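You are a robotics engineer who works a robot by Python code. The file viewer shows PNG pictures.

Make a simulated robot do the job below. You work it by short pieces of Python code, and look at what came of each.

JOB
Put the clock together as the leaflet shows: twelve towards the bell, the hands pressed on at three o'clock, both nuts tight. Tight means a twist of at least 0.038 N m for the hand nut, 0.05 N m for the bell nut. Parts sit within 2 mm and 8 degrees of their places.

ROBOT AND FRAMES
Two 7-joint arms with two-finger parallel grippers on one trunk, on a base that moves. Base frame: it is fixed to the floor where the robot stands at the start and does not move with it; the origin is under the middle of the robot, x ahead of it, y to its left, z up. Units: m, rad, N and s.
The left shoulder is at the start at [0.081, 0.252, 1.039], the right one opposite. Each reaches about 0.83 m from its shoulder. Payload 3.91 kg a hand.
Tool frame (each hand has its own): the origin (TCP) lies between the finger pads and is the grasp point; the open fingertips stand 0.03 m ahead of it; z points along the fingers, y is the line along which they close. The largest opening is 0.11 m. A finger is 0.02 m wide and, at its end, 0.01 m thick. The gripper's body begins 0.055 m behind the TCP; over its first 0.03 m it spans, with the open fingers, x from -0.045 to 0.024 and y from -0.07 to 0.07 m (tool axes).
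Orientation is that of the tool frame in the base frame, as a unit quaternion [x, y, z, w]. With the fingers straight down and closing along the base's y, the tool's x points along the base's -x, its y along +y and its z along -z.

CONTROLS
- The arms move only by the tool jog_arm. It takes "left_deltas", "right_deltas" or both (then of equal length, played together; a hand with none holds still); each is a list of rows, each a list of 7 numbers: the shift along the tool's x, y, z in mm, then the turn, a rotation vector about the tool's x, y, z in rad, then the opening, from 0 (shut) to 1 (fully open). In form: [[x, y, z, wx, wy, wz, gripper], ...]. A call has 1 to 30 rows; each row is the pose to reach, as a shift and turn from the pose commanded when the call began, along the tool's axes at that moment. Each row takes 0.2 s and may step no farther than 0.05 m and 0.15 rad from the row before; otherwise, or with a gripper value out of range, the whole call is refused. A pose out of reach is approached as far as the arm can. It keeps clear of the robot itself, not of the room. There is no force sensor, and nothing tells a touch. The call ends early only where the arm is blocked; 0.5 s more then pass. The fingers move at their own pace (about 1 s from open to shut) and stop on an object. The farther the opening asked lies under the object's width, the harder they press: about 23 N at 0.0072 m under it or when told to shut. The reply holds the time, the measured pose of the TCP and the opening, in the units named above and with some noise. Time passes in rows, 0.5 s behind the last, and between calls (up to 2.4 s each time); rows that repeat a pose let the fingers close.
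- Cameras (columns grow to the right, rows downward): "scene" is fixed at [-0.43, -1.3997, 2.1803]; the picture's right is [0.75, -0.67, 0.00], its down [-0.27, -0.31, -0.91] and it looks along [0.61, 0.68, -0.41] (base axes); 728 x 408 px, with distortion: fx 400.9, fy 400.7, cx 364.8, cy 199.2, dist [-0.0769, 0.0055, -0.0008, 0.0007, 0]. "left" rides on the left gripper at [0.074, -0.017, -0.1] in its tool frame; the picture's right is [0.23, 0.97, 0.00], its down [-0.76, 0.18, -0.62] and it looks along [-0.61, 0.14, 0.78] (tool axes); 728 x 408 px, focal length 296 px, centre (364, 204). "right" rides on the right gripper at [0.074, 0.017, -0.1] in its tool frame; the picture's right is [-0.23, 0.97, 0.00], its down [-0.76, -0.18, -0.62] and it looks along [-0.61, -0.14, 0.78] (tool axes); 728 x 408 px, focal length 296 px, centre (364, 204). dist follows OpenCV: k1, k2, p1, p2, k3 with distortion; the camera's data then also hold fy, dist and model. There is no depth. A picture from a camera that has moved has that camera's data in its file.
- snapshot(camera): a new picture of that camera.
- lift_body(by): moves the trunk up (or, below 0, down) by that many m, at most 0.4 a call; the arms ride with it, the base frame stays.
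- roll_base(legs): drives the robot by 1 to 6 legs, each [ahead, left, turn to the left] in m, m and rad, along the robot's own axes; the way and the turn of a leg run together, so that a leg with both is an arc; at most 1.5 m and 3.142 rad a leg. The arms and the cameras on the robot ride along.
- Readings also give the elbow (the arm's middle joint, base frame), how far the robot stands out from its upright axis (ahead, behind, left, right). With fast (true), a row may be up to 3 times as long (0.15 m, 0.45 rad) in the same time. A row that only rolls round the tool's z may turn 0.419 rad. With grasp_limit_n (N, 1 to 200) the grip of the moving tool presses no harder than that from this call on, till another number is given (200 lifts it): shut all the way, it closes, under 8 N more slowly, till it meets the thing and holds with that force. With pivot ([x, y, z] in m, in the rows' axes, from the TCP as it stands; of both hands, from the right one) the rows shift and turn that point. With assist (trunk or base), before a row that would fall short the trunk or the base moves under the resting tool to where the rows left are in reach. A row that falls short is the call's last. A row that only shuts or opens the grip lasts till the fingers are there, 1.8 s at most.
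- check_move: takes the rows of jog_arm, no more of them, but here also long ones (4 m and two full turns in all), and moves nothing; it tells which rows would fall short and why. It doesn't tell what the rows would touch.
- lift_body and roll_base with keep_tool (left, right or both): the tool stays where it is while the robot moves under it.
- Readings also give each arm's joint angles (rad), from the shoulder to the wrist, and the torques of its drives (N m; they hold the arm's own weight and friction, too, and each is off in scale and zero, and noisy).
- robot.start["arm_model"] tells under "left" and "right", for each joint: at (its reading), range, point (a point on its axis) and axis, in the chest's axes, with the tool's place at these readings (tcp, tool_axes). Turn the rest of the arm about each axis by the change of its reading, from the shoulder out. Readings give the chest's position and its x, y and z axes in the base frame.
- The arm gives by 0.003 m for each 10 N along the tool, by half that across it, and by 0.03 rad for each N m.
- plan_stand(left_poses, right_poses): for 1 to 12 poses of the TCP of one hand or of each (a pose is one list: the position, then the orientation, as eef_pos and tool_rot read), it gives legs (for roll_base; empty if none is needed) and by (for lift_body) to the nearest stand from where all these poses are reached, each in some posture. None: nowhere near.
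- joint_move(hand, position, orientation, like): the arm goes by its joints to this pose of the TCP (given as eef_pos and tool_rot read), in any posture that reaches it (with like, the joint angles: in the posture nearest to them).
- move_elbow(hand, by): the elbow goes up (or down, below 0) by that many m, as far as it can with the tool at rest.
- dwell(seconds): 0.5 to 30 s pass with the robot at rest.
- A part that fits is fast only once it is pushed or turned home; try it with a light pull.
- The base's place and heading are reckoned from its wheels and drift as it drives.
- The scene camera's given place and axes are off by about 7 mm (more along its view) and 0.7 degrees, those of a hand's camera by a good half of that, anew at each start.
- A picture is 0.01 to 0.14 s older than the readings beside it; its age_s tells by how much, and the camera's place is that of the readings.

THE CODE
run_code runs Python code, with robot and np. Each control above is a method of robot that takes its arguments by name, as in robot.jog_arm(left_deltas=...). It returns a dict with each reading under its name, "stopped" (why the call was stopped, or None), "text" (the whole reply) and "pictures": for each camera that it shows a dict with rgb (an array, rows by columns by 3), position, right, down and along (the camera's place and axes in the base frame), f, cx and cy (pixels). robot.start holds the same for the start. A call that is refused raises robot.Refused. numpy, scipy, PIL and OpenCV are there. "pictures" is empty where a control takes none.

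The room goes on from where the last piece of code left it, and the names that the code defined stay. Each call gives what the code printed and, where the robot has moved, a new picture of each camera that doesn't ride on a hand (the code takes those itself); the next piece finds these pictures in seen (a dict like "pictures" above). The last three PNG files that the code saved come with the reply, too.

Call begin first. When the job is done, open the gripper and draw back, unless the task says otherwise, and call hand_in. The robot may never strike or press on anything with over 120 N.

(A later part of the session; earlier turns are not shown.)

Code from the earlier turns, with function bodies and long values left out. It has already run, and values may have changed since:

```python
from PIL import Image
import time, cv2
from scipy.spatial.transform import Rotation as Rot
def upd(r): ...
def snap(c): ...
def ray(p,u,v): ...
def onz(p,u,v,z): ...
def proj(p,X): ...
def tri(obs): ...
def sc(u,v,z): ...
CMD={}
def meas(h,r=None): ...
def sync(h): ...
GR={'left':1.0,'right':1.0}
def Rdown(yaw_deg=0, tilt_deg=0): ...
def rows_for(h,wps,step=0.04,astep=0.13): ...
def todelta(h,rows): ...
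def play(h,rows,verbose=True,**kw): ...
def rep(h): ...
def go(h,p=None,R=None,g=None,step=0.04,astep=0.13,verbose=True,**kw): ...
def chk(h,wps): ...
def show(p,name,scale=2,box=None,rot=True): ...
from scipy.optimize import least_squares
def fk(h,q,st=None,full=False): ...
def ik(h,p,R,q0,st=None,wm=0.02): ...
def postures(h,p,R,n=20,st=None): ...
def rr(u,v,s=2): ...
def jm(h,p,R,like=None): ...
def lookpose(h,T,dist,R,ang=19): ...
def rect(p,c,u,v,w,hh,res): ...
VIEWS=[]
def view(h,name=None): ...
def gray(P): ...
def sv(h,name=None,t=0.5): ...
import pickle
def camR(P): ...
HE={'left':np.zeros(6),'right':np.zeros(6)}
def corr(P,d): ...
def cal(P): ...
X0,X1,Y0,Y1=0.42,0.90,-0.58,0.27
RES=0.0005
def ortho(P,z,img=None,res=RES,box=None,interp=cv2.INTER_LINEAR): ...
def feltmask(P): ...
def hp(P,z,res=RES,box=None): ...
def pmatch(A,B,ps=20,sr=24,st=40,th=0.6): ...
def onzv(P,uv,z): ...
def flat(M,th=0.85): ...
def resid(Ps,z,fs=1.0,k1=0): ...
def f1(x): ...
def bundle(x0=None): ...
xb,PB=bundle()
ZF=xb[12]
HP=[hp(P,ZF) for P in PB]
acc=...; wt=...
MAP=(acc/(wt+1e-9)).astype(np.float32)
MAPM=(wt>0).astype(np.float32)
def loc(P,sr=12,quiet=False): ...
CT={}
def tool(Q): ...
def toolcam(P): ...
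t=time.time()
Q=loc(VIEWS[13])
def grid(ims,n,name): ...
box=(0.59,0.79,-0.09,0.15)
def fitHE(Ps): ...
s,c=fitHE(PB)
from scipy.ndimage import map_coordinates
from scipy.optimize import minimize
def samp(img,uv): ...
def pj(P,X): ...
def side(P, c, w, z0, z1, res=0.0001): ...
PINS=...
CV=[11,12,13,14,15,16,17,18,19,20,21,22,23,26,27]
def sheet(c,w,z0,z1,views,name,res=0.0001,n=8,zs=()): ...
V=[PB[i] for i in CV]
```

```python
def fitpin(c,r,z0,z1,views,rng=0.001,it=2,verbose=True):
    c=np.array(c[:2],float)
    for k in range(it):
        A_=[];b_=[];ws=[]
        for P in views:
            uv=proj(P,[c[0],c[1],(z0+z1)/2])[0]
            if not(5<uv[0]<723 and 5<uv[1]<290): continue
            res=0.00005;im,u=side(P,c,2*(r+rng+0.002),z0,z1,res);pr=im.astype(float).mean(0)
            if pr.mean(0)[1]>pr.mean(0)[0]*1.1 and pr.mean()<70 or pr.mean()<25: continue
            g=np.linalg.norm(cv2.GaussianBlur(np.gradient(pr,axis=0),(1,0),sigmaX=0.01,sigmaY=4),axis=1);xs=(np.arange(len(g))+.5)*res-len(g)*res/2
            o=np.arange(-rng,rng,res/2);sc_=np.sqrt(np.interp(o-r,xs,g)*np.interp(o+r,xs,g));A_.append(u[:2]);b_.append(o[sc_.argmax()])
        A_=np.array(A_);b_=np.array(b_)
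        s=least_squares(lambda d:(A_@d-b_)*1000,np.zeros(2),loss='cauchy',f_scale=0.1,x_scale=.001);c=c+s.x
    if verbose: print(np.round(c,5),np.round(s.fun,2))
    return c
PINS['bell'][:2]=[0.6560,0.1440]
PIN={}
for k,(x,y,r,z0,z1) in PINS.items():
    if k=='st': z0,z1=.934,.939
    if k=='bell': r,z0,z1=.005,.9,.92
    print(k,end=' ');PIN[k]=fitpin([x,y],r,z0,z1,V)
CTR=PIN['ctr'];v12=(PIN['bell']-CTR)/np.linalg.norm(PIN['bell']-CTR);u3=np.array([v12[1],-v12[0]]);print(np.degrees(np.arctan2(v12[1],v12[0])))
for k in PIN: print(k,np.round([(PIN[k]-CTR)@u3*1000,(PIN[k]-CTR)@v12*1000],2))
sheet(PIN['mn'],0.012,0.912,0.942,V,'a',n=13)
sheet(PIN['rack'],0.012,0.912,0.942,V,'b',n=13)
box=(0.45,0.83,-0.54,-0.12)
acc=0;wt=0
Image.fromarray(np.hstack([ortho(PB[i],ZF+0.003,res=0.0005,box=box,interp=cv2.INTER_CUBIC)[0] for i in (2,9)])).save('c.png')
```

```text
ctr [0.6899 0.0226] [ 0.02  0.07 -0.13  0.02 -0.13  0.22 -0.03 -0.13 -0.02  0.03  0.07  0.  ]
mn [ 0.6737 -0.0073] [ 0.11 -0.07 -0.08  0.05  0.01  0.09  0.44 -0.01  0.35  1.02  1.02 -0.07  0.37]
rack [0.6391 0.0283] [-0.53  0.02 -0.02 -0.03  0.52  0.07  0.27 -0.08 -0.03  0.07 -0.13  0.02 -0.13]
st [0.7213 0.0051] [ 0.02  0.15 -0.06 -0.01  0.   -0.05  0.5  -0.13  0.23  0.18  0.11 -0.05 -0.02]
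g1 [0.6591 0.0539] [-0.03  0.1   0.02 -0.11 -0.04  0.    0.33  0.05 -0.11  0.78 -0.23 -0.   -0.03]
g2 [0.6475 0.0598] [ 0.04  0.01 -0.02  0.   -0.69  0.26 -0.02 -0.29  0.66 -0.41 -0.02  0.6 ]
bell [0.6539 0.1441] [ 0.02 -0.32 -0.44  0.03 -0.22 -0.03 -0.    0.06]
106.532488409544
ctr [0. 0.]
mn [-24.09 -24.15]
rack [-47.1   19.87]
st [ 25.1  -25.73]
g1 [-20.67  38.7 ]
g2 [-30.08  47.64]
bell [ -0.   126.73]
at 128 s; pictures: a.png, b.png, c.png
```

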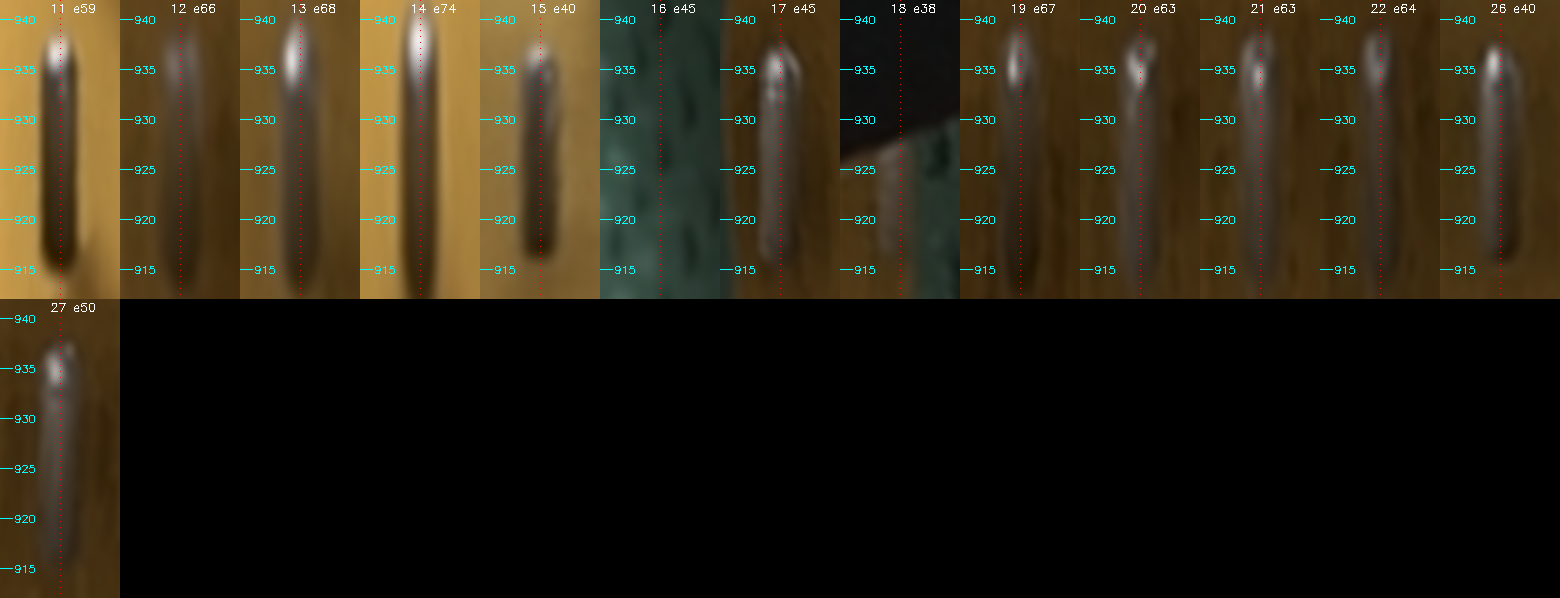

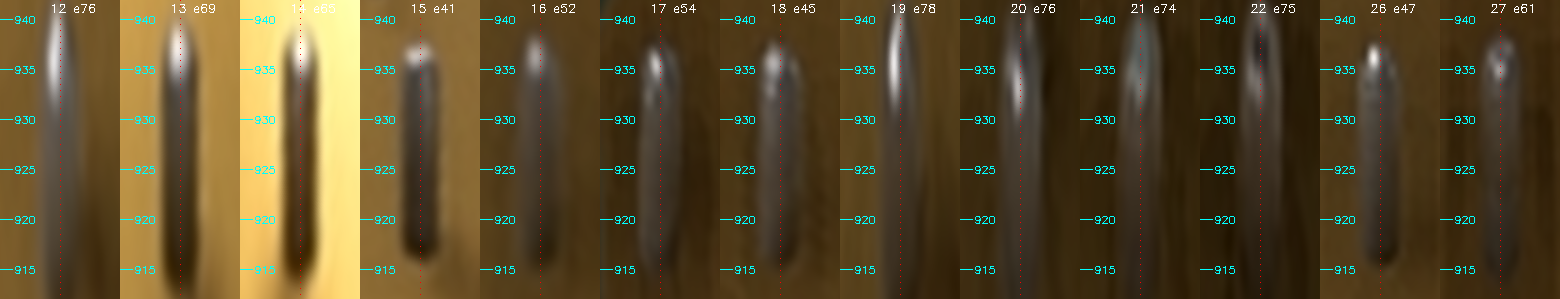

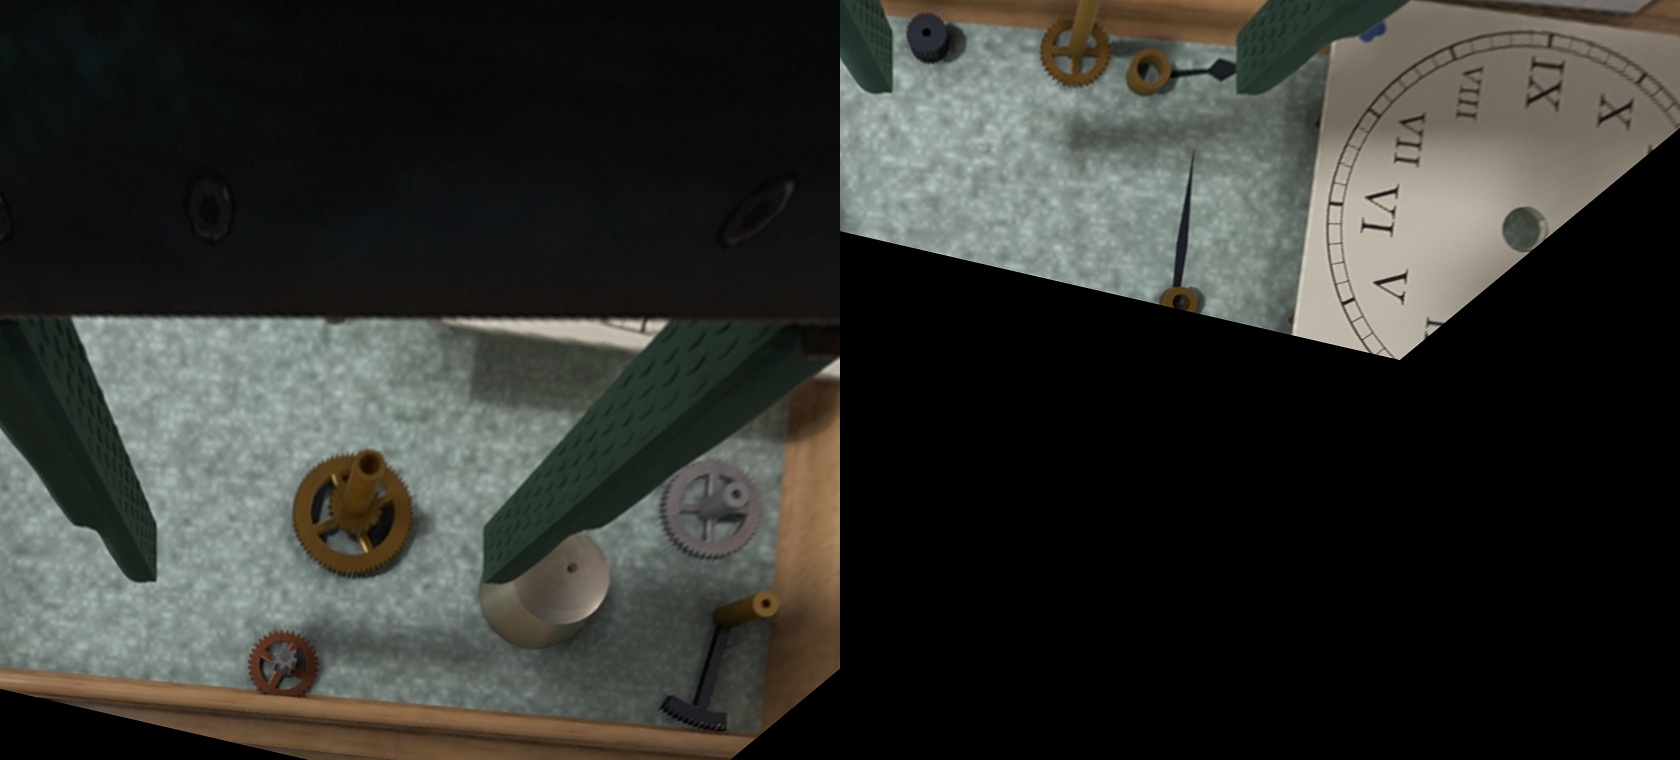

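```python
V=[PB[i] for i in range(0,12)]+[PB[23],PB[24],PB[25]]
sheet(np.array([0.498,-0.262]),0.04,0.835,0.885,V,'a',res=0.00015,n=6)
sheet(np.array([0.804,-0.238]),0.04,0.835,0.91,V,'b',res=0.00015,n=6)
sheet(np.array([0.573,-0.2965]),0.04,0.835,0.90,V,'c',res=0.00015,n=6)
```

```text
at 128 s; pictures: a.png, b.png, c.png
```

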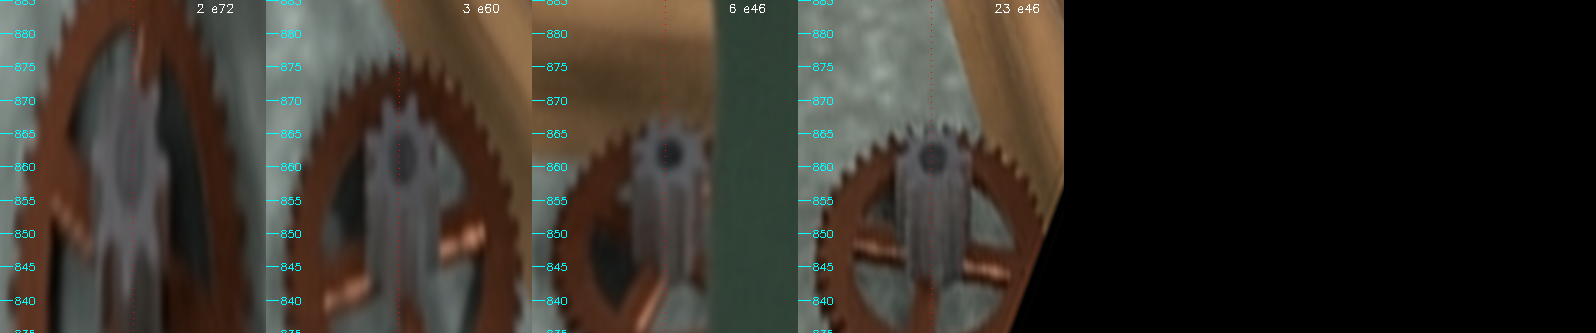

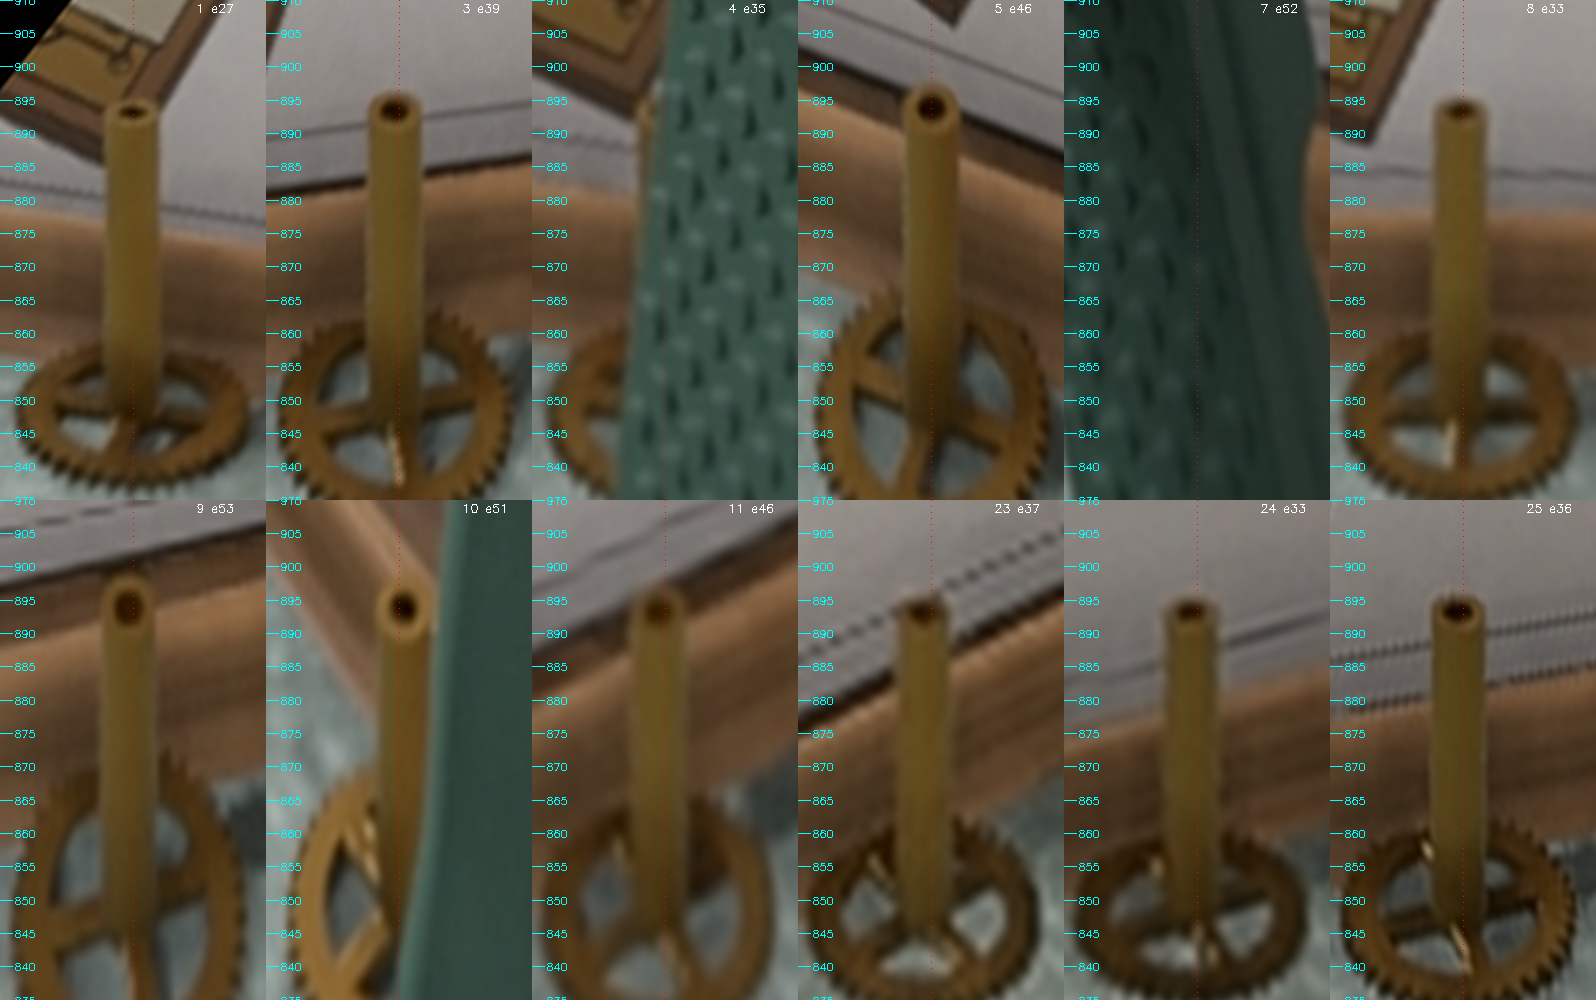

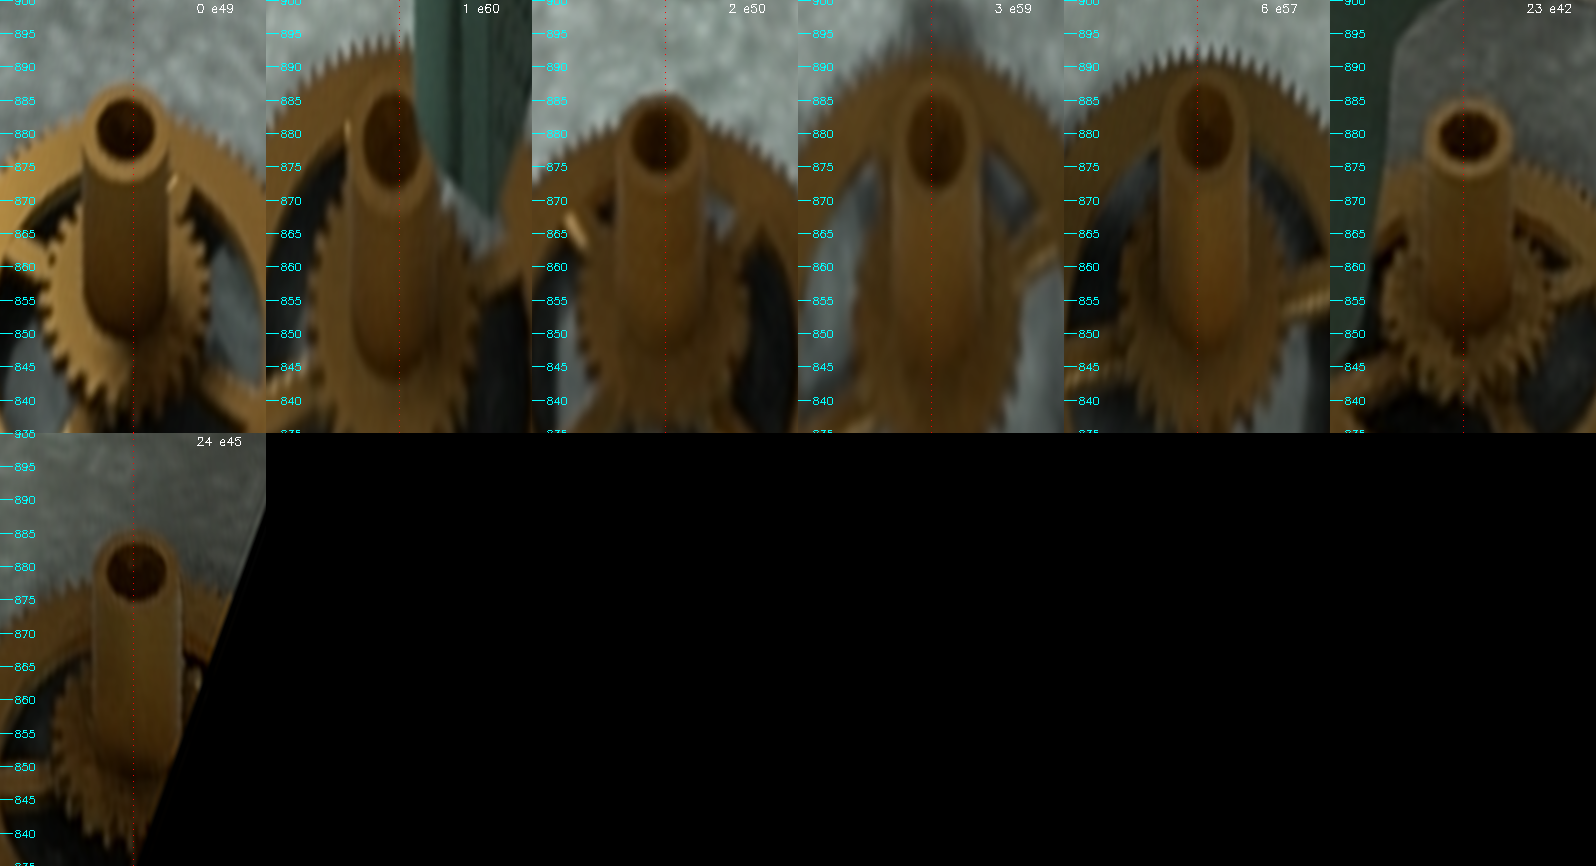

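```python
def lv(h,name=None,t=0.5,quiet=True):
    P=sv(h,name,t) if t else view(h,name)
    Q=loc(P,quiet=quiet);VIEWS[P['id']]=P;LOC[P['id']]=Q;return Q
LOC={i:P for i,P in enumerate(PB)}
def nudge(h,dp,dR=None,g=None,step=0.01,astep=0.1,**kw):
    R=CMD[h][1] if dR is None else dR*CMD[h][1]
    return go(h,CMD[h][0]+np.array(dp,float),R,g,step=step,astep=astep,verbose=False,**kw)
def servo(h,p,R,tol=0.00015,atol=0.003,n=6,off=np.zeros(3),Q=None,axes=(1,1,1)):
    # bring the point 'off' of the tool frame to p, by the pictures
    for i in range(n+1):
        if Q is None or i>0: Q=lv(h)
        tp,tR=tool(Q);e=(np.array(p)-(tp+tR.apply(off)))*axes;eR=R*tR.inv();a=eR.as_rotvec()
        print('  err mm',np.round(e*1000,2),'mrad',np.round(a*1000,1),'n',Q.get('n'))
        if not Q['ok']: return Q
        if (np.abs(e*[1,1,0.5]).max()<tol and np.abs(a).max()<atol) or i==n: return Q
        if np.abs(a).max()<atol*0.7: eR=Rot.identity()
        nudge(h,e+tR.apply(off)-(eR*tR).apply(off),eR)
    return Q
R=Rdown(-60,45);p=lookpose('left',[0.68,0.01,0.94],0.31,R,20);print(p)
go('left',[0.62,0.12,1.07],Rdown(-55,25))
go('left',p,R);QL=lv('left','a',quiet=False)
PARTS=dict(mn=np.array([0.498,-0.262]),cannon=np.array([0.804,-0.238]),hour=np.array([0.573,-0.2965]))
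go('right',[0.498,-0.262,0.95],Rdown(-6,0),g=0.35)
Q=servo('right',[0.498,-0.262,0.91],Rdown(-6,0));show(Q,'b')
```

```text
[0.5911 0.1396 1.052 ]
left pos [0.6214 0.1211 1.0715] err mm [1.4 1.1 1.5] rot err [-0.0019  0.0058  0.0011] w 0.11 q [2.22, 0.625, -1.002, 2.019, -1.433, 1.702, -2.67]
left pos [0.5924 0.1405 1.0534] err mm [1.2576 0.8903 1.3535] rot err [ 0.0025 -0.0037 -0.0032] w 0.11 q [1.995, 0.892, -0.848, 2.316, -1.511, 1.344, -2.763]
loc left n 362 res 0.034 dpos [-1.2   0.46 -0.11] drot [-0.7 -1.2 -1.2]
right pos [ 0.4983 -0.2638  0.9489] err mm [ 0.3 -1.8 -1.1] rot err [-0.     -0.     -0.0033] w 0.0383 q [2.564, 1.271, -1.663, 2.484, 1.894, -1.663, 1.333]
  err mm [  0.82   2.2  -39.3 ] mrad [-2.5 -3.   1.3] n 306
  err mm [-1.67  0.93  0.25] mrad [3.3 3.9 1. ] n 207
  err mm [-1.03 -0.37  0.19] mrad [-2.6 -2.8  1. ] n 206
!! STOP None time_s: 136.2
left_eef_pos: [0.5923, 0.1408, 1.0536]
left_tool_rot: [0.464, 0.8, -0.191, 0.33]
left_gripper_width: 0.11
left_joint angles: [1.977, 0.897, -0.855, 2.321, -1.52, 1.335, -2.768]
left_joint torques: [10.86, -0.34, 6.4, -1.77, -0.28, -0.17, -0.31]
left_elbow: [0.4719, 0.5181, 1.0362]
right_eef_pos: [0.4984, -0.2616, 0.9093]
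right_tool_rot: [0.053, 0.999, 0.001, -0.001]
right_gripper_width: 0.0383
right_joint angles: [2.463, 1.278, -1.712, 2.513, 1.759, -1.592, 1.342]
right_joint torques: [8.53, -2.78, 4.57, -1.08, 0.04, -0.04, 0.04]
right_elbow: [0.37, -0.5416, 1.0874]
right hand out of reach, approached as far as the arm can: row 1 (row 1: joint 4 at its end (1 is at the shoulder); short by 0.003 m and 0.0 rad)
right joints allow a turn about the tool's z of: [1.571, -4.363]
trunk travel left (down, up): [-0.312, 0.202]
robot x, y, heading: [0.1622, 0.0171, 0.011]
stands out: [0.494, 0.313, 0.574, 0.625]
chest position: [0.2307, 0.0194, 1.064]
chest axes: [[0.8402, 0.0055, -0.5422], [-0.0065, 1.0, 0.0], [0.5422, 0.0035, 0.8402]]
  err mm [-1.05 -0.35  0.19] mrad [-2.6 -2.7  1.1] n 207
  err mm [-1.07 -0.37 -0.82] mrad [-2.5 -2.7  1. ] n 211
  err mm [-1.41  0.96 -0.37] mrad [ 4.1 -8.6  0.5] n 203
!! STOP None time_s: 139.3
left_eef_pos: [0.5923, 0.1408, 1.0536]
left_tool_rot: [0.464, 0.8, -0.191, 0.33]
left_gripper_width: 0.11
left_joint angles: [1.977, 0.897, -0.855, 2.321, -1.52, 1.335, -2.768]
left_joint torques: [10.94, -0.29, 6.27, -1.84, -0.3, -0.22, -0.31]
left_elbow: [0.4719, 0.5181, 1.0362]
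right_eef_pos: [0.4984, -0.2634, 0.9101]
right_tool_rot: [0.053, 0.999, -0.003, -0.003]
right_gripper_width: 0.0383
right_joint angles: [2.461, 1.274, -1.71, 2.508, 1.765, -1.6, 1.34]
right_joint torques: [8.46, -2.75, 4.5, -0.98, 0.06, -0.04, 0.02]
right_elbow: [0.3726, -0.5415, 1.0877]
right hand out of reach, approached as far as the arm can: row 1 (row 1: joint 4 at its end (1 is at the shoulder); short by 0.004 m and 0.017 rad)
right joints allow a turn about the tool's z of: [1.571, -4.363]
trunk travel left (down, up): [-0.312, 0.202]
robot x, y, heading: [0.1622, 0.0171, 0.011]
stands out: [0.494, 0.313, 0.574, 0.625]
chest position: [0.2307, 0.0194, 1.064]
chest axes: [[0.8402, 0.0055, -0.5422], [-0.0065, 1.0, 0.0], [0.5422, 0.0035, 0.8402]]
  err mm [-1.4   0.94 -0.34] mrad [ 4.2 -8.6  0.6] n 203
at 140 s; pictures: scene, a.png, b.png
```

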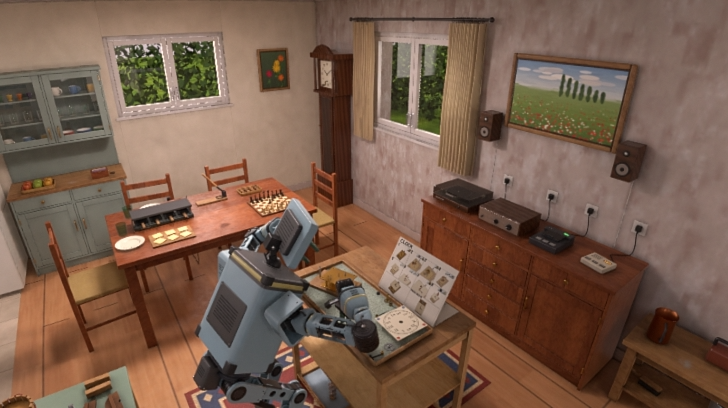

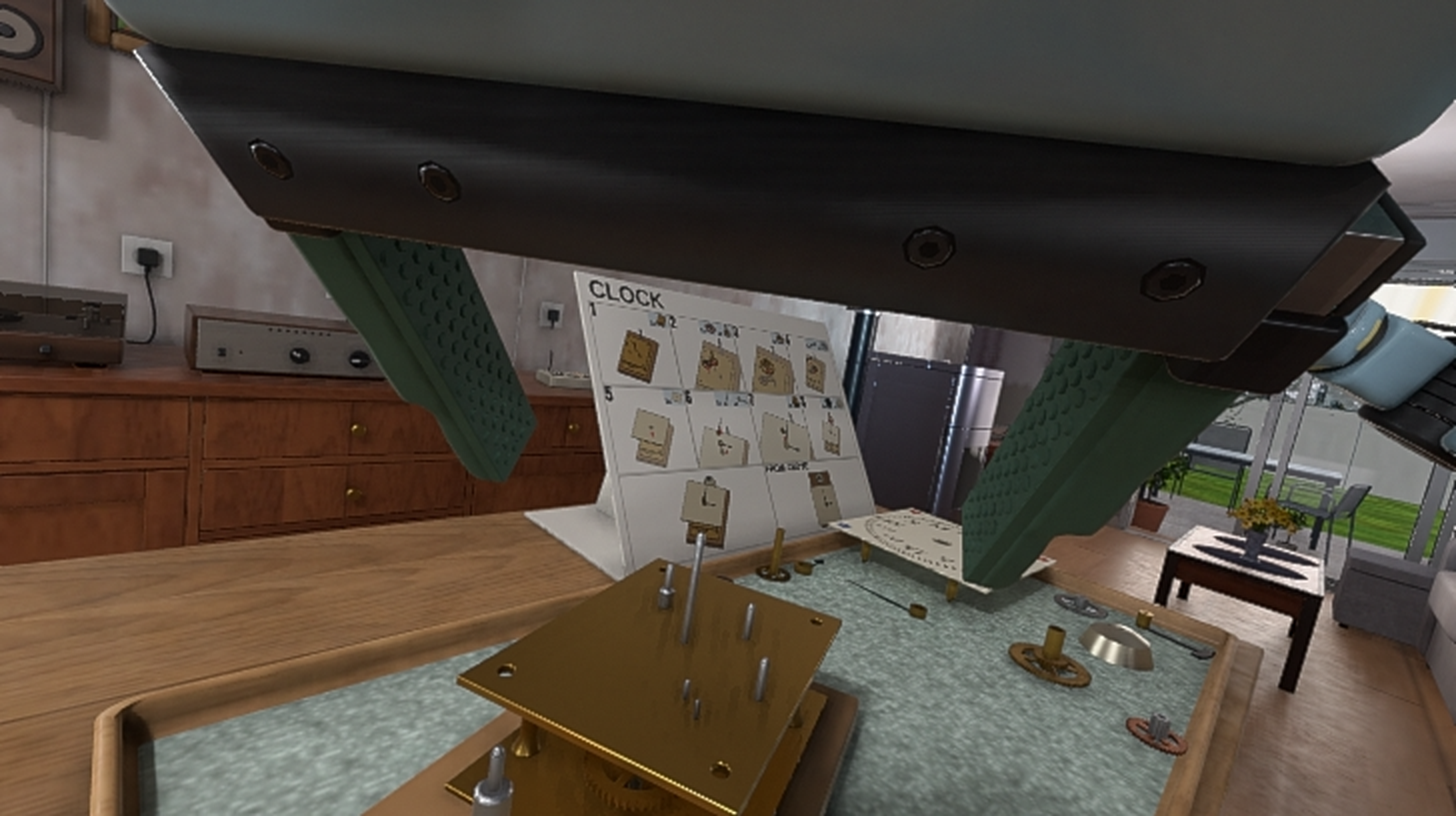

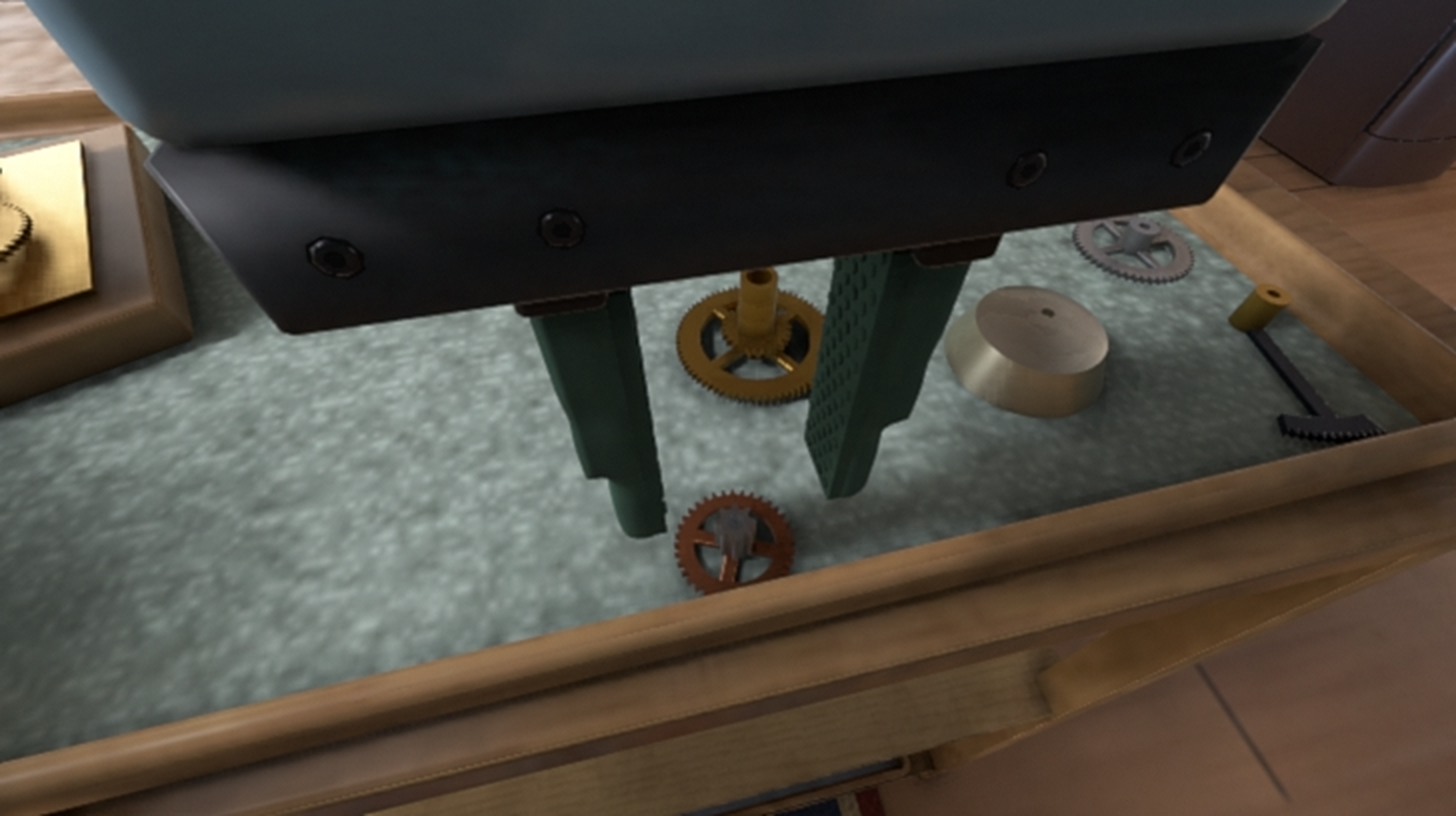

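```python
go('right',[0.55,-0.262,0.96],Rdown(-6,0))
r=upd(robot.roll_base(legs=[[-0.035,0.0,0]]));print(r['text']);sync('left');sync('right')
for h in ['left','right']:
    P=sv(h);Q=loc(P,sr=40);print(tool(Q)[0]-meas(h)[0],(tool(Q)[1]*meas(h)[1].inv()).as_rotvec())
```

```text
right pos [ 0.5505 -0.2596  0.9616] err mm [0.5 2.4 1.6] rot err [0.0042 0.0038 0.0007] w 0.0383 q [2.543, 1.162, -1.663, 2.292, 1.874, -1.67, 1.248]
time_s: 141.9
left_eef_pos: [0.5555, 0.1401, 1.0551]
left_tool_rot: [0.464, 0.799, -0.191, 0.33]
left_gripper_width: 0.11
left_joint angles: [1.969, 0.89, -0.84, 2.32, -1.522, 1.347, -2.766]
left_joint torques: [10.96, -0.02, 6.41, -1.78, -0.31, -0.2, -0.25]
left_elbow: [0.4352, 0.5163, 1.0331]
right_eef_pos: [0.5152, -0.2607, 0.9596]
right_tool_rot: [0.05, 0.999, 0.002, 0.0]
right_gripper_width: 0.0383
right_joint angles: [2.543, 1.166, -1.662, 2.297, 1.873, -1.67, 1.244]
right_joint torques: [10.2, -3.19, 5.11, -1.46, -0.02, 0.01, 0.09]
right_elbow: [0.3649, -0.525, 1.1109]
trunk travel left (down, up): [-0.314, 0.201]
robot x, y, heading: [0.1309, 0.0172, 0.005]
stands out: [0.493, 0.314, 0.573, 0.612]
chest position: [0.1951, 0.019, 1.062]
chest axes: [[0.8402, 0.0054, -0.5422], [-0.0064, 1.0, 0.0], [0.5422, 0.0035, 0.8402]]
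loc left n 382 res 0.04 dpos [-1.69  0.82 -0.19] drot [-0.  -1.7  0.6]
[-0.0005 -0.0003  0.0011] [0.0011 0.0005 0.0027]
loc right n 401 res 0.023 dpos [-0.52  0.68  0.29] drot [-0.5  0.9  0.2]
[-0.0004 -0.0003 -0.0012] [-0.0017 -0.002   0.0003]
at 143 s; pictures: scene
```

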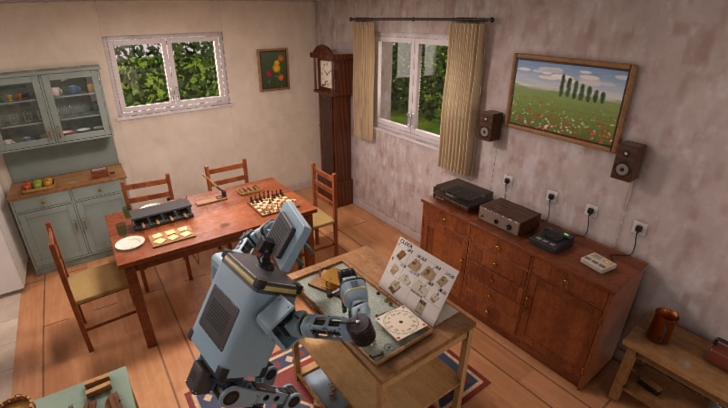

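```python
go('right',[0.58,-0.15,1.03],Rdown(20,0))
go('right',[*PIN['mn'],1.02],Rdown(50,0))
Q=lv('right');p0,R0_=tool(Q);c0=CMD['right'][0].copy()
for d in [[.4,0,0]]*5+[[-.4,0,0]]*6+[[0,.4,0]]*5+[[0,-.4,0]]*6:
    nudge('right',np.array(d)/1000);Q=lv('right',t=0);p,R=tool(Q)
    print(np.round((CMD['right'][0]-c0)*1000,2),np.round((p+R.apply([0,0,.03])-p0-R0_.apply([0,0,.03]))*1000,2),np.round((R*R0_.inv()).as_rotvec()*1000,1),np.round((meas('right')[0]-p)*1000,2),Q['n'])
```

```text
right pos [ 0.5811 -0.1499  1.0293] err mm [ 1.1  0.1 -0.7] rot err [-0.0027  0.0036 -0.0033] w 0.0383 q [2.557, 0.719, -1.555, 1.937, 1.972, -1.726, 0.913]
right pos [ 0.6719 -0.0087  1.0223] err mm [-1.8181 -1.3499  2.3   ] rot err [-0.0017  0.0036  0.001 ] w 0.0383 q [2.463, 0.225, -1.546, 1.365, 1.862, -1.73, 0.297]
[0.4 0.  0. ] [ 1.18  0.99 -0.77] [ 0.1  0.  -0.8] [ 0.67 -0.41  1.03] 192
[0.8 0.  0. ] [ 1.99  1.75 -0.7 ] [ 0.2  0.2 -1. ] [-0.24  0.84 -0.54] 188
[1.2 0.  0. ] [ 3.42  1.74 -1.77] [ 0.   0.3 -1.1] [-0.18  0.44  0.43] 185
[1.6 0.  0. ] [ 3.43  1.79 -1.82] [ 0.   0.3 -0.8] [-0.28  0.49  0.48] 183
[2. 0. 0.] [ 4.02  2.61 -1.72] [ 0.2  0.1 -0.5] [-0.77 -0.53 -0.12] 185
[1.6 0.  0. ] [ 4.06  2.58 -1.84] [-0.1  0.2 -0.5] [-0.81 -0.51 -0.1 ] 184
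[1.2 0.  0. ] [ 4.04  2.64 -1.86] [ 0.   0.2 -0.5] [-0.8  -0.56 -0.18] 183
[0.8 0.  0. ] [ 3.51  1.75 -1.93] [-0.1  0.2 -0.8] [-0.26  0.92  0.79] 185
[0.4 0.  0. ] [ 3.44  1.82 -1.81] [ 0.2  0.1 -0.7] [-0.29  0.96  0.77] 183
[0. 0. 0.] [ 2.77  2.33 -1.87] [-0.   0.2 -0.5] [-0.72 -0.45 -0.47] 187
[-0.4  0.   0. ] [ 2.69  2.46 -1.77] [ 0.1  0.2 -0.5] [-0.64 -0.58 -0.57] 187
[-0.4  0.4  0. ] [ 1.83  2.45 -1.7 ] [ 0.3 -0.2 -0.6] [-0.87 -0.76 -1.14] 188
[-0.4  0.8  0. ] [ 1.8   3.32 -1.83] [-0.1  0.1 -0.7] [-1.15 -0.35 -0.61] 185
[-0.4  1.2  0. ] [ 1.07  3.76 -1.97] [ 0.   0.3 -0.7] [-1.13 -0.48  0.03] 189
[-0.4  1.6  0. ] [ 1.02  3.89 -1.9 ] [ 0.2  0.2 -0.5] [-1.17 -0.41  0.06] 186
[-0.4  2.   0. ] [ 1.16  5.31 -1.76] [ 0.   0.2 -0.2] [-0.91 -0.23 -0.08] 183
[-0.4  1.6  0. ] [ 1.36  5.16 -1.79] [-0.   0.2 -0.3] [-1.02 -0.09 -0.16] 186
[-0.4  1.2  0. ] [ 2.14  4.47 -1.71] [ 0.1  0.2 -0.7] [-1.09 -0.39  0.27] 183
[-0.4  0.8  0. ] [ 2.15  4.42 -1.79] [ 0.1  0.3 -0.7] [-1.11 -0.44  0.25] 185
[-0.4  0.4  0. ] [ 2.21  3.69 -1.75] [ 0.1  0.1 -0.6] [-0.76  0.79 -1.19] 185
[-0.4  0.   0. ] [ 2.22  3.61 -1.79] [ 0.1  0.3 -0.7] [-0.78  0.77 -1.25] 185
[-0.4 -0.4  0. ] [ 2.4   2.33 -1.84] [-0.2  0.2 -0.6] [-0.55 -0.86  0.4 ] 188
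at 156 s; pictures: scene
```

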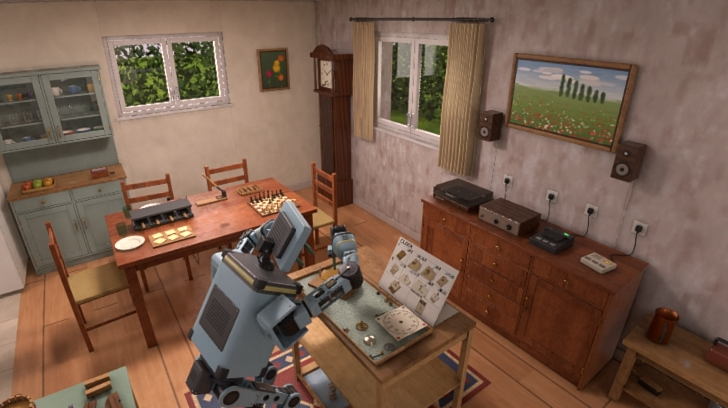

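```python
def hold(h,dp=(0,0,0),n=5,dR=None,g=None,**kw):
    p=CMD[h][0]+np.array(dp,float);R=CMD[h][1] if dR is None else dR*CMD[h][1]
    return play(h,[(p,R,GR[h] if g is None else g)]*n,verbose=False,**kw)
hold('right',n=10)
Q=lv('right',t=0);p0,R0_=tool(Q);c0=CMD['right'][0].copy()
for d in [[0,0,0]]*2+[[.3,0,0]]*6+[[0,0,0]]+[[0,.3,0]]*6:
    r=hold('right',np.array(d)/1000,n=8);Q=lv('right',t=0);p,R=tool(Q)
    print(np.round((CMD['right'][0]-c0)*1000,2),np.round((p+R.apply([0,0,.03])-p0-R0_.apply([0,0,.03]))*1000,2),np.round((R*R0_.inv()).as_rotvec()*1000,1),np.round((meas('right')[0]-CMD['right'][0])*1000,1),r['chest position'],r['right_joint angles'])
```

```text
[0. 0. 0.] [ 0.04 -0.04  0.  ] [ 0.1  0.1 -0. ] [-0.1 -0.4  1.4] [0.1968, 0.0173, 1.0636] [2.459, 0.22, -1.545, 1.36, 1.85, -1.726, 0.3]
[0. 0. 0.] [ 0.   -0.01 -0.  ] [ 0.  -0.1 -0.1] [-0.1 -0.4  1.4] [0.1968, 0.0173, 1.0636] [2.459, 0.22, -1.545, 1.36, 1.85, -1.726, 0.3]
[0.3 0.  0. ] [ 0.02 -0.03  0.  ] [ 0.   0.  -0.1] [-0.4 -0.4  1.4] [0.1968, 0.0173, 1.0636] [2.459, 0.22, -1.545, 1.36, 1.85, -1.726, 0.3]
[0.6 0.  0. ] [ 0.02 -0.03 -0.  ] [ 0.1  0.  -0. ] [-0.7 -0.4  1.4] [0.1968, 0.0173, 1.0636] [2.459, 0.22, -1.545, 1.36, 1.85, -1.726, 0.3]
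[0.9 0.  0. ] [ 0.92 -0.08  0.23] [ 0.1 -0.  -0.2] [-0.5 -1.2  2.3] [0.1968, 0.0173, 1.0636] [2.459, 0.218, -1.545, 1.354, 1.85, -1.728, 0.297]
[1.2 0.  0. ] [ 0.9  -0.02  0.2 ] [-0.   0.  -0.1] [-0.9 -1.2  2.3] [0.1968, 0.0173, 1.0636] [2.459, 0.218, -1.545, 1.354, 1.85, -1.728, 0.297]
[1.5 0.  0. ] [ 1.8  -0.1  -0.59] [ 0.   0.  -0.2] [-0.2  1.2  0.2] [0.1968, 0.0173, 1.0636] [2.457, 0.216, -1.545, 1.351, 1.848, -1.728, 0.295]
[1.8 0.  0. ] [ 1.79 -0.06 -0.58] [ 0.   0.1 -0.1] [-0.5  1.2  0.2] [0.1968, 0.0173, 1.0636] [2.457, 0.216, -1.545, 1.351, 1.848, -1.728, 0.295]
[1.8 0.  0. ] [ 1.8  -0.07 -0.58] [ 0.1  0.  -0.1] [-0.5  1.2  0.2] [0.1968, 0.0173, 1.0636] [2.457, 0.216, -1.545, 1.351, 1.848, -1.728, 0.295]
[1.8 0.3 0. ] [ 1.79 -0.07 -0.58] [ 0.   0.  -0.1] [-0.5  0.9  0.2] [0.1968, 0.0173, 1.0636] [2.457, 0.216, -1.545, 1.351, 1.848, -1.728, 0.295]
[1.8 0.6 0. ] [ 1.79 -0.07 -0.58] [ 0.   0.1 -0.1] [-0.5  0.6  0.2] [0.1968, 0.0173, 1.0636] [2.457, 0.216, -1.545, 1.351, 1.848, -1.728, 0.295]
[1.8 0.9 0. ] [ 1.7   1.33 -0.57] [ 0.   0.  -0.1] [-0.5  1.1  0. ] [0.1968, 0.0173, 1.0636] [2.456, 0.213, -1.545, 1.347, 1.848, -1.728, 0.295]
[1.8 1.2 0. ] [ 1.68  1.37 -0.56] [-0.  -0.  -0.1] [-0.5  0.8  0.1] [0.1968, 0.0173, 1.0636] [2.457, 0.213, -1.545, 1.347, 1.848, -1.728, 0.295]
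[1.8 1.5 0. ] [ 1.7   1.34 -0.55] [ 0.1 -0.  -0.1] [-0.5  0.5  0.1] [0.1968, 0.0173, 1.0636] [2.457, 0.213, -1.545, 1.347, 1.848, -1.728, 0.295]
[1.8 1.8 0. ] [ 0.93  2.03 -0.53] [ 0. -0.  0.] [-0.9 -0.1  0.5] [0.1968, 0.0173, 1.0636] [2.457, 0.213, -1.543, 1.351, 1.848, -1.728, 0.298]
at 183 s; pictures: scene
```

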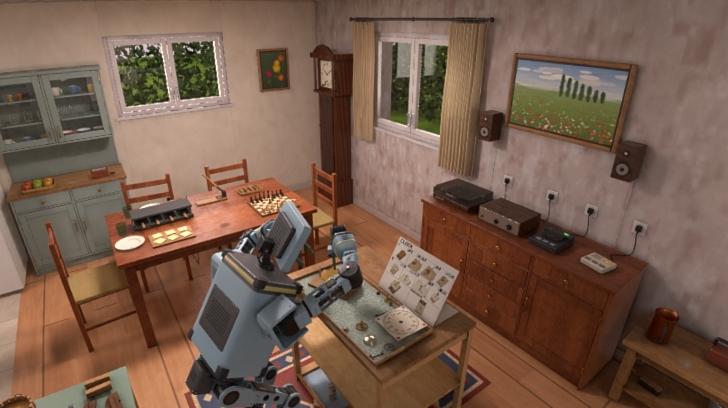

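```python
go('right',CMD['right'][0]+[0,0,0.04],verbose=False);hold('right',n=3)
Q=lv('right',t=0);p0,R0_=tool(Q);c0=CMD['right'][0].copy()
def prn():
    Q=lv('right',t=0);p,R=tool(Q);c=CMD['right'][0]-c0
    print(np.round(c*1000,2),'err tool axes',np.round(R0_.inv().apply(p+R.apply([0,0,.03])-p0-R0_.apply([0,0,.03])-c)*1000,2),np.round((R*R0_.inv()).as_rotvec()*1000,1),np.round(R0_.inv().apply(meas('right')[0]-CMD['right'][0])*1000,1))
for d in [1,1,1,1,2,2,2,4,4,4]:
    hold('right',[0,0,-d/1000],n=2);prn()
print('ramp')
for d in [6,6,6]:
    nudge('right',[0,0,-d/1000],step=0.001);prn()
```

```text
[ 0.  0. -1.] err tool axes [-0.04 -0.02  0.08] [-0. -0. -0.] [ 0.5  0.9 -0. ]
[ 0.  0. -2.] err tool axes [-0.   -0.06 -0.9 ] [-0.1  0.1 -0.1] [ 0.5  0.9 -1. ]
[ 0.  0. -3.] err tool axes [-0.59 -0.77 -0.54] [-0.4 -0.   0.1] [0.2 0.9 0.1]
[ 0.  0. -4.] err tool axes [-0.51 -0.68 -0.57] [0.  0.2 0.1] [ 0.9  1.8 -0.3]
[ 0.  0. -6.] err tool axes [-0.54 -0.72 -1.46] [-0.1  0.2 -0. ] [-0.7  0.8 -2.6]
[ 0.  0. -8.] err tool axes [-0.57 -0.9  -1.15] [-0.2  0.3 -0.2] [ 0.7  1.2 -0.8]
[  0.   0. -10.] err tool axes [-0.51 -0.92 -1.  ] [-0.2  0.3 -0.1] [-0.2  0.2 -0.9]
[  0.   0. -14.] err tool axes [-0.46 -0.82 -0.8 ] [-0.5  0.5  0.2] [-0.3  1.7 -1. ]
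[  0.   0. -18.] err tool axes [-0.48 -0.53 -0.89] [ 0.  -0.1 -0. ] [ 0.4  2.  -0.5]
[  0.   0. -22.] err tool axes [ 0.47 -0.54 -1.74] [ 0.3  0.1 -0.6] [ 1.1  1.1 -1.2]
ramp
[  0.   0. -28.] err tool axes [-0.84 -1.16 -1.08] [-0.1  0.1 -0.1] [-0.2  1.  -0.8]
[  0.   0. -34.] err tool axes [ 0.06 -0.92 -1.45] [-0.1 -0.2 -0.3] [ 1.6  1.  -1.1]
[  0.   0. -40.] err tool axes [-1.03 -0.24 -1.87] [0.1 0.1 0.1] [ 0.9  2.3 -1.9]
at 195 s; pictures: scene
```

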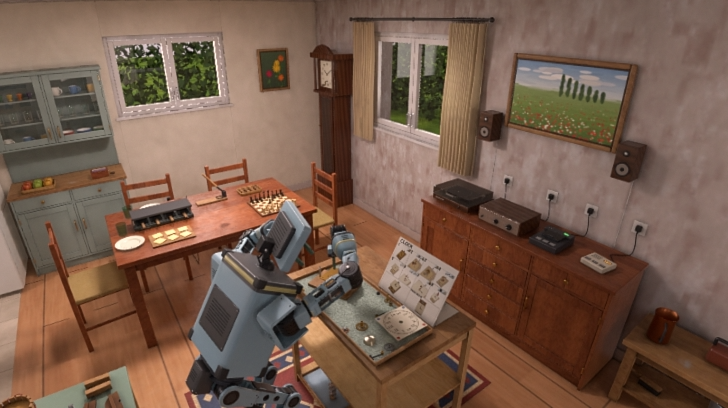

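```python
TH=np.linspace(0,2*np.pi,72,endpoint=False);CS=np.c_[np.cos(TH),np.sin(TH),0*TH]
def prep(P,s=0.6):
    if '_f' not in P: P['_f']=cv2.GaussianBlur(P['rgb'].astype(np.float32),(0,0),s)
    return P['_f']
def sampc(P,X):
    uv=pj(P,X).astype(np.float32);sh=uv.shape[:-1];uv=uv.reshape(-1,2);im=prep(P)
    return np.stack([map_coordinates(im[...,k],[uv[:,1]-.5,uv[:,0]-.5],order=1,mode='nearest') for k in range(3)],-1).reshape(*sh,3)
def cscore(P,c,r,sgn=0,d=0.0004,Rm=np.eye(3),mask=None):
    a=sampc(P,c+(CS*(r-d))@Rm.T);b=sampc(P,c+(CS*(r+d))@Rm.T)
    if sgn: s=sgn*(np.log(b.sum(-1)+15)-np.log(a.sum(-1)+15))
    else: s=np.linalg.norm(np.log(b+5)-np.log(a+5),axis=-1)
    s=np.sign(s)*np.sqrt(np.abs(s))
    return s.mean() if mask is None else s[mask].mean()
def fitc(views,c,circles,free=(0,1,2),Rm=np.eye(3),span=0.001,fr=False):
    c=np.array(c,float);free=list(free);nf=len(free)
    def un(x):
        cc=c.copy();cc[free]+=x[:nf]/1000;return cc,[ci[1]+(x[nf+k]/1000 if fr else 0) for k,ci in enumerate(circles)]
    def f(x):
        cc,rs=un(x);return -np.mean([cscore(P,cc+Rm[:,2]*ci[0],r,ci[2],Rm=Rm) for P in views for ci,r in zip(circles,rs)])
    n=nf+(len(circles) if fr else 0);x=np.zeros(n)
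    for sp in (span*1000,0.3):
        s=minimize(f,x,method='Nelder-Mead',options=dict(initial_simplex=np.vstack([x-sp/4,x+np.eye(n)*sp]),xatol=0.01,fatol=1e-5));x=s.x
    cc,rs=un(x);print('fit',np.round(cc*1000,2),np.round(np.array(rs)*1000,2),round(-s.fun,3));return cc
def crop(P,c,half=0.03,size=700,curves=(),pts=()):
    # zoom about the 3D point c, turned upright, with overlays
    uv=proj(P,c)[0];dist=(np.array(c)-P['position'])@P['along'];hpix=half*P['f']/dist;k=size/(2*hpix)
    Mx=np.array([[-1/k,0,uv[0]-.5+(size/2-.5)/k],[0,-1/k,uv[1]-.5+(size/2-.5)/k]])
    im=cv2.warpAffine(P['rgb'],Mx,(size,size),flags=cv2.INTER_CUBIC|cv2.WARP_INVERSE_MAP)
    hi=np.percentile(im,98);im=(np.clip(im/max(hi,60.),0,1)**0.8*255).astype(np.uint8)
    for X,col in curves:
        q=(uv-proj(P,X))*k+size/2-.5
        for a in q: cv2.circle(im,(int(round(a[0]*16)),int(round(a[1]*16))),12,col,-1,cv2.LINE_AA,4)
    return im
def circ(c,r,col=(0,255,255),Rm=np.eye(3),n=2): return (np.array(c)+(CS[::n]*r)@Rm.T,col)
def vline(xy,z0,z1,col=(255,0,0)): return (np.array([[xy[0],xy[1],z] for z in np.arange(z0,z1,0.001)]),col)
go('right',[0.56,-0.2,1.02],Rdown(10,0),verbose=False)
go('right',[0.498,-0.262,0.93],Rdown(-6,0),verbose=False);Qa=lv('right')
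go('right',[0.498,-0.262,0.90],verbose=False);hold('right',n=3);Qb=lv('right',t=0);rep('right');print(tool(Qb)[0],(tool(Qb)[1]*Rdown(-6).inv()).as_rotvec())
Vs=[PB[2],PB[3],PB[23],Qa,Qb]
cm=fitc(Vs,[0.498,-0.262,0.8615],[(0,0.0023,1)],fr=True)
grid([crop(P,cm,0.025,500,[circ(cm,0.0023),circ(cm-[0,0,0.0128],0.0177)]) for P in Vs],3,'a')
```

```text
right pos [ 0.4973 -0.2622  0.9022] err mm [-0.7 -0.2  2.2] rot err [-0.0002 -0.004  -0.0013] w 0.0383 q [2.435, 1.22, -1.738, 2.403, 1.714, -1.569, 1.286]
[ 0.498  -0.2621  0.9012] [-0.     -0.0006  0.0001]
fit [ 497.79 -261.42  861.51] [2.06] 0.368
at 200 s; pictures: scene, a.png
```

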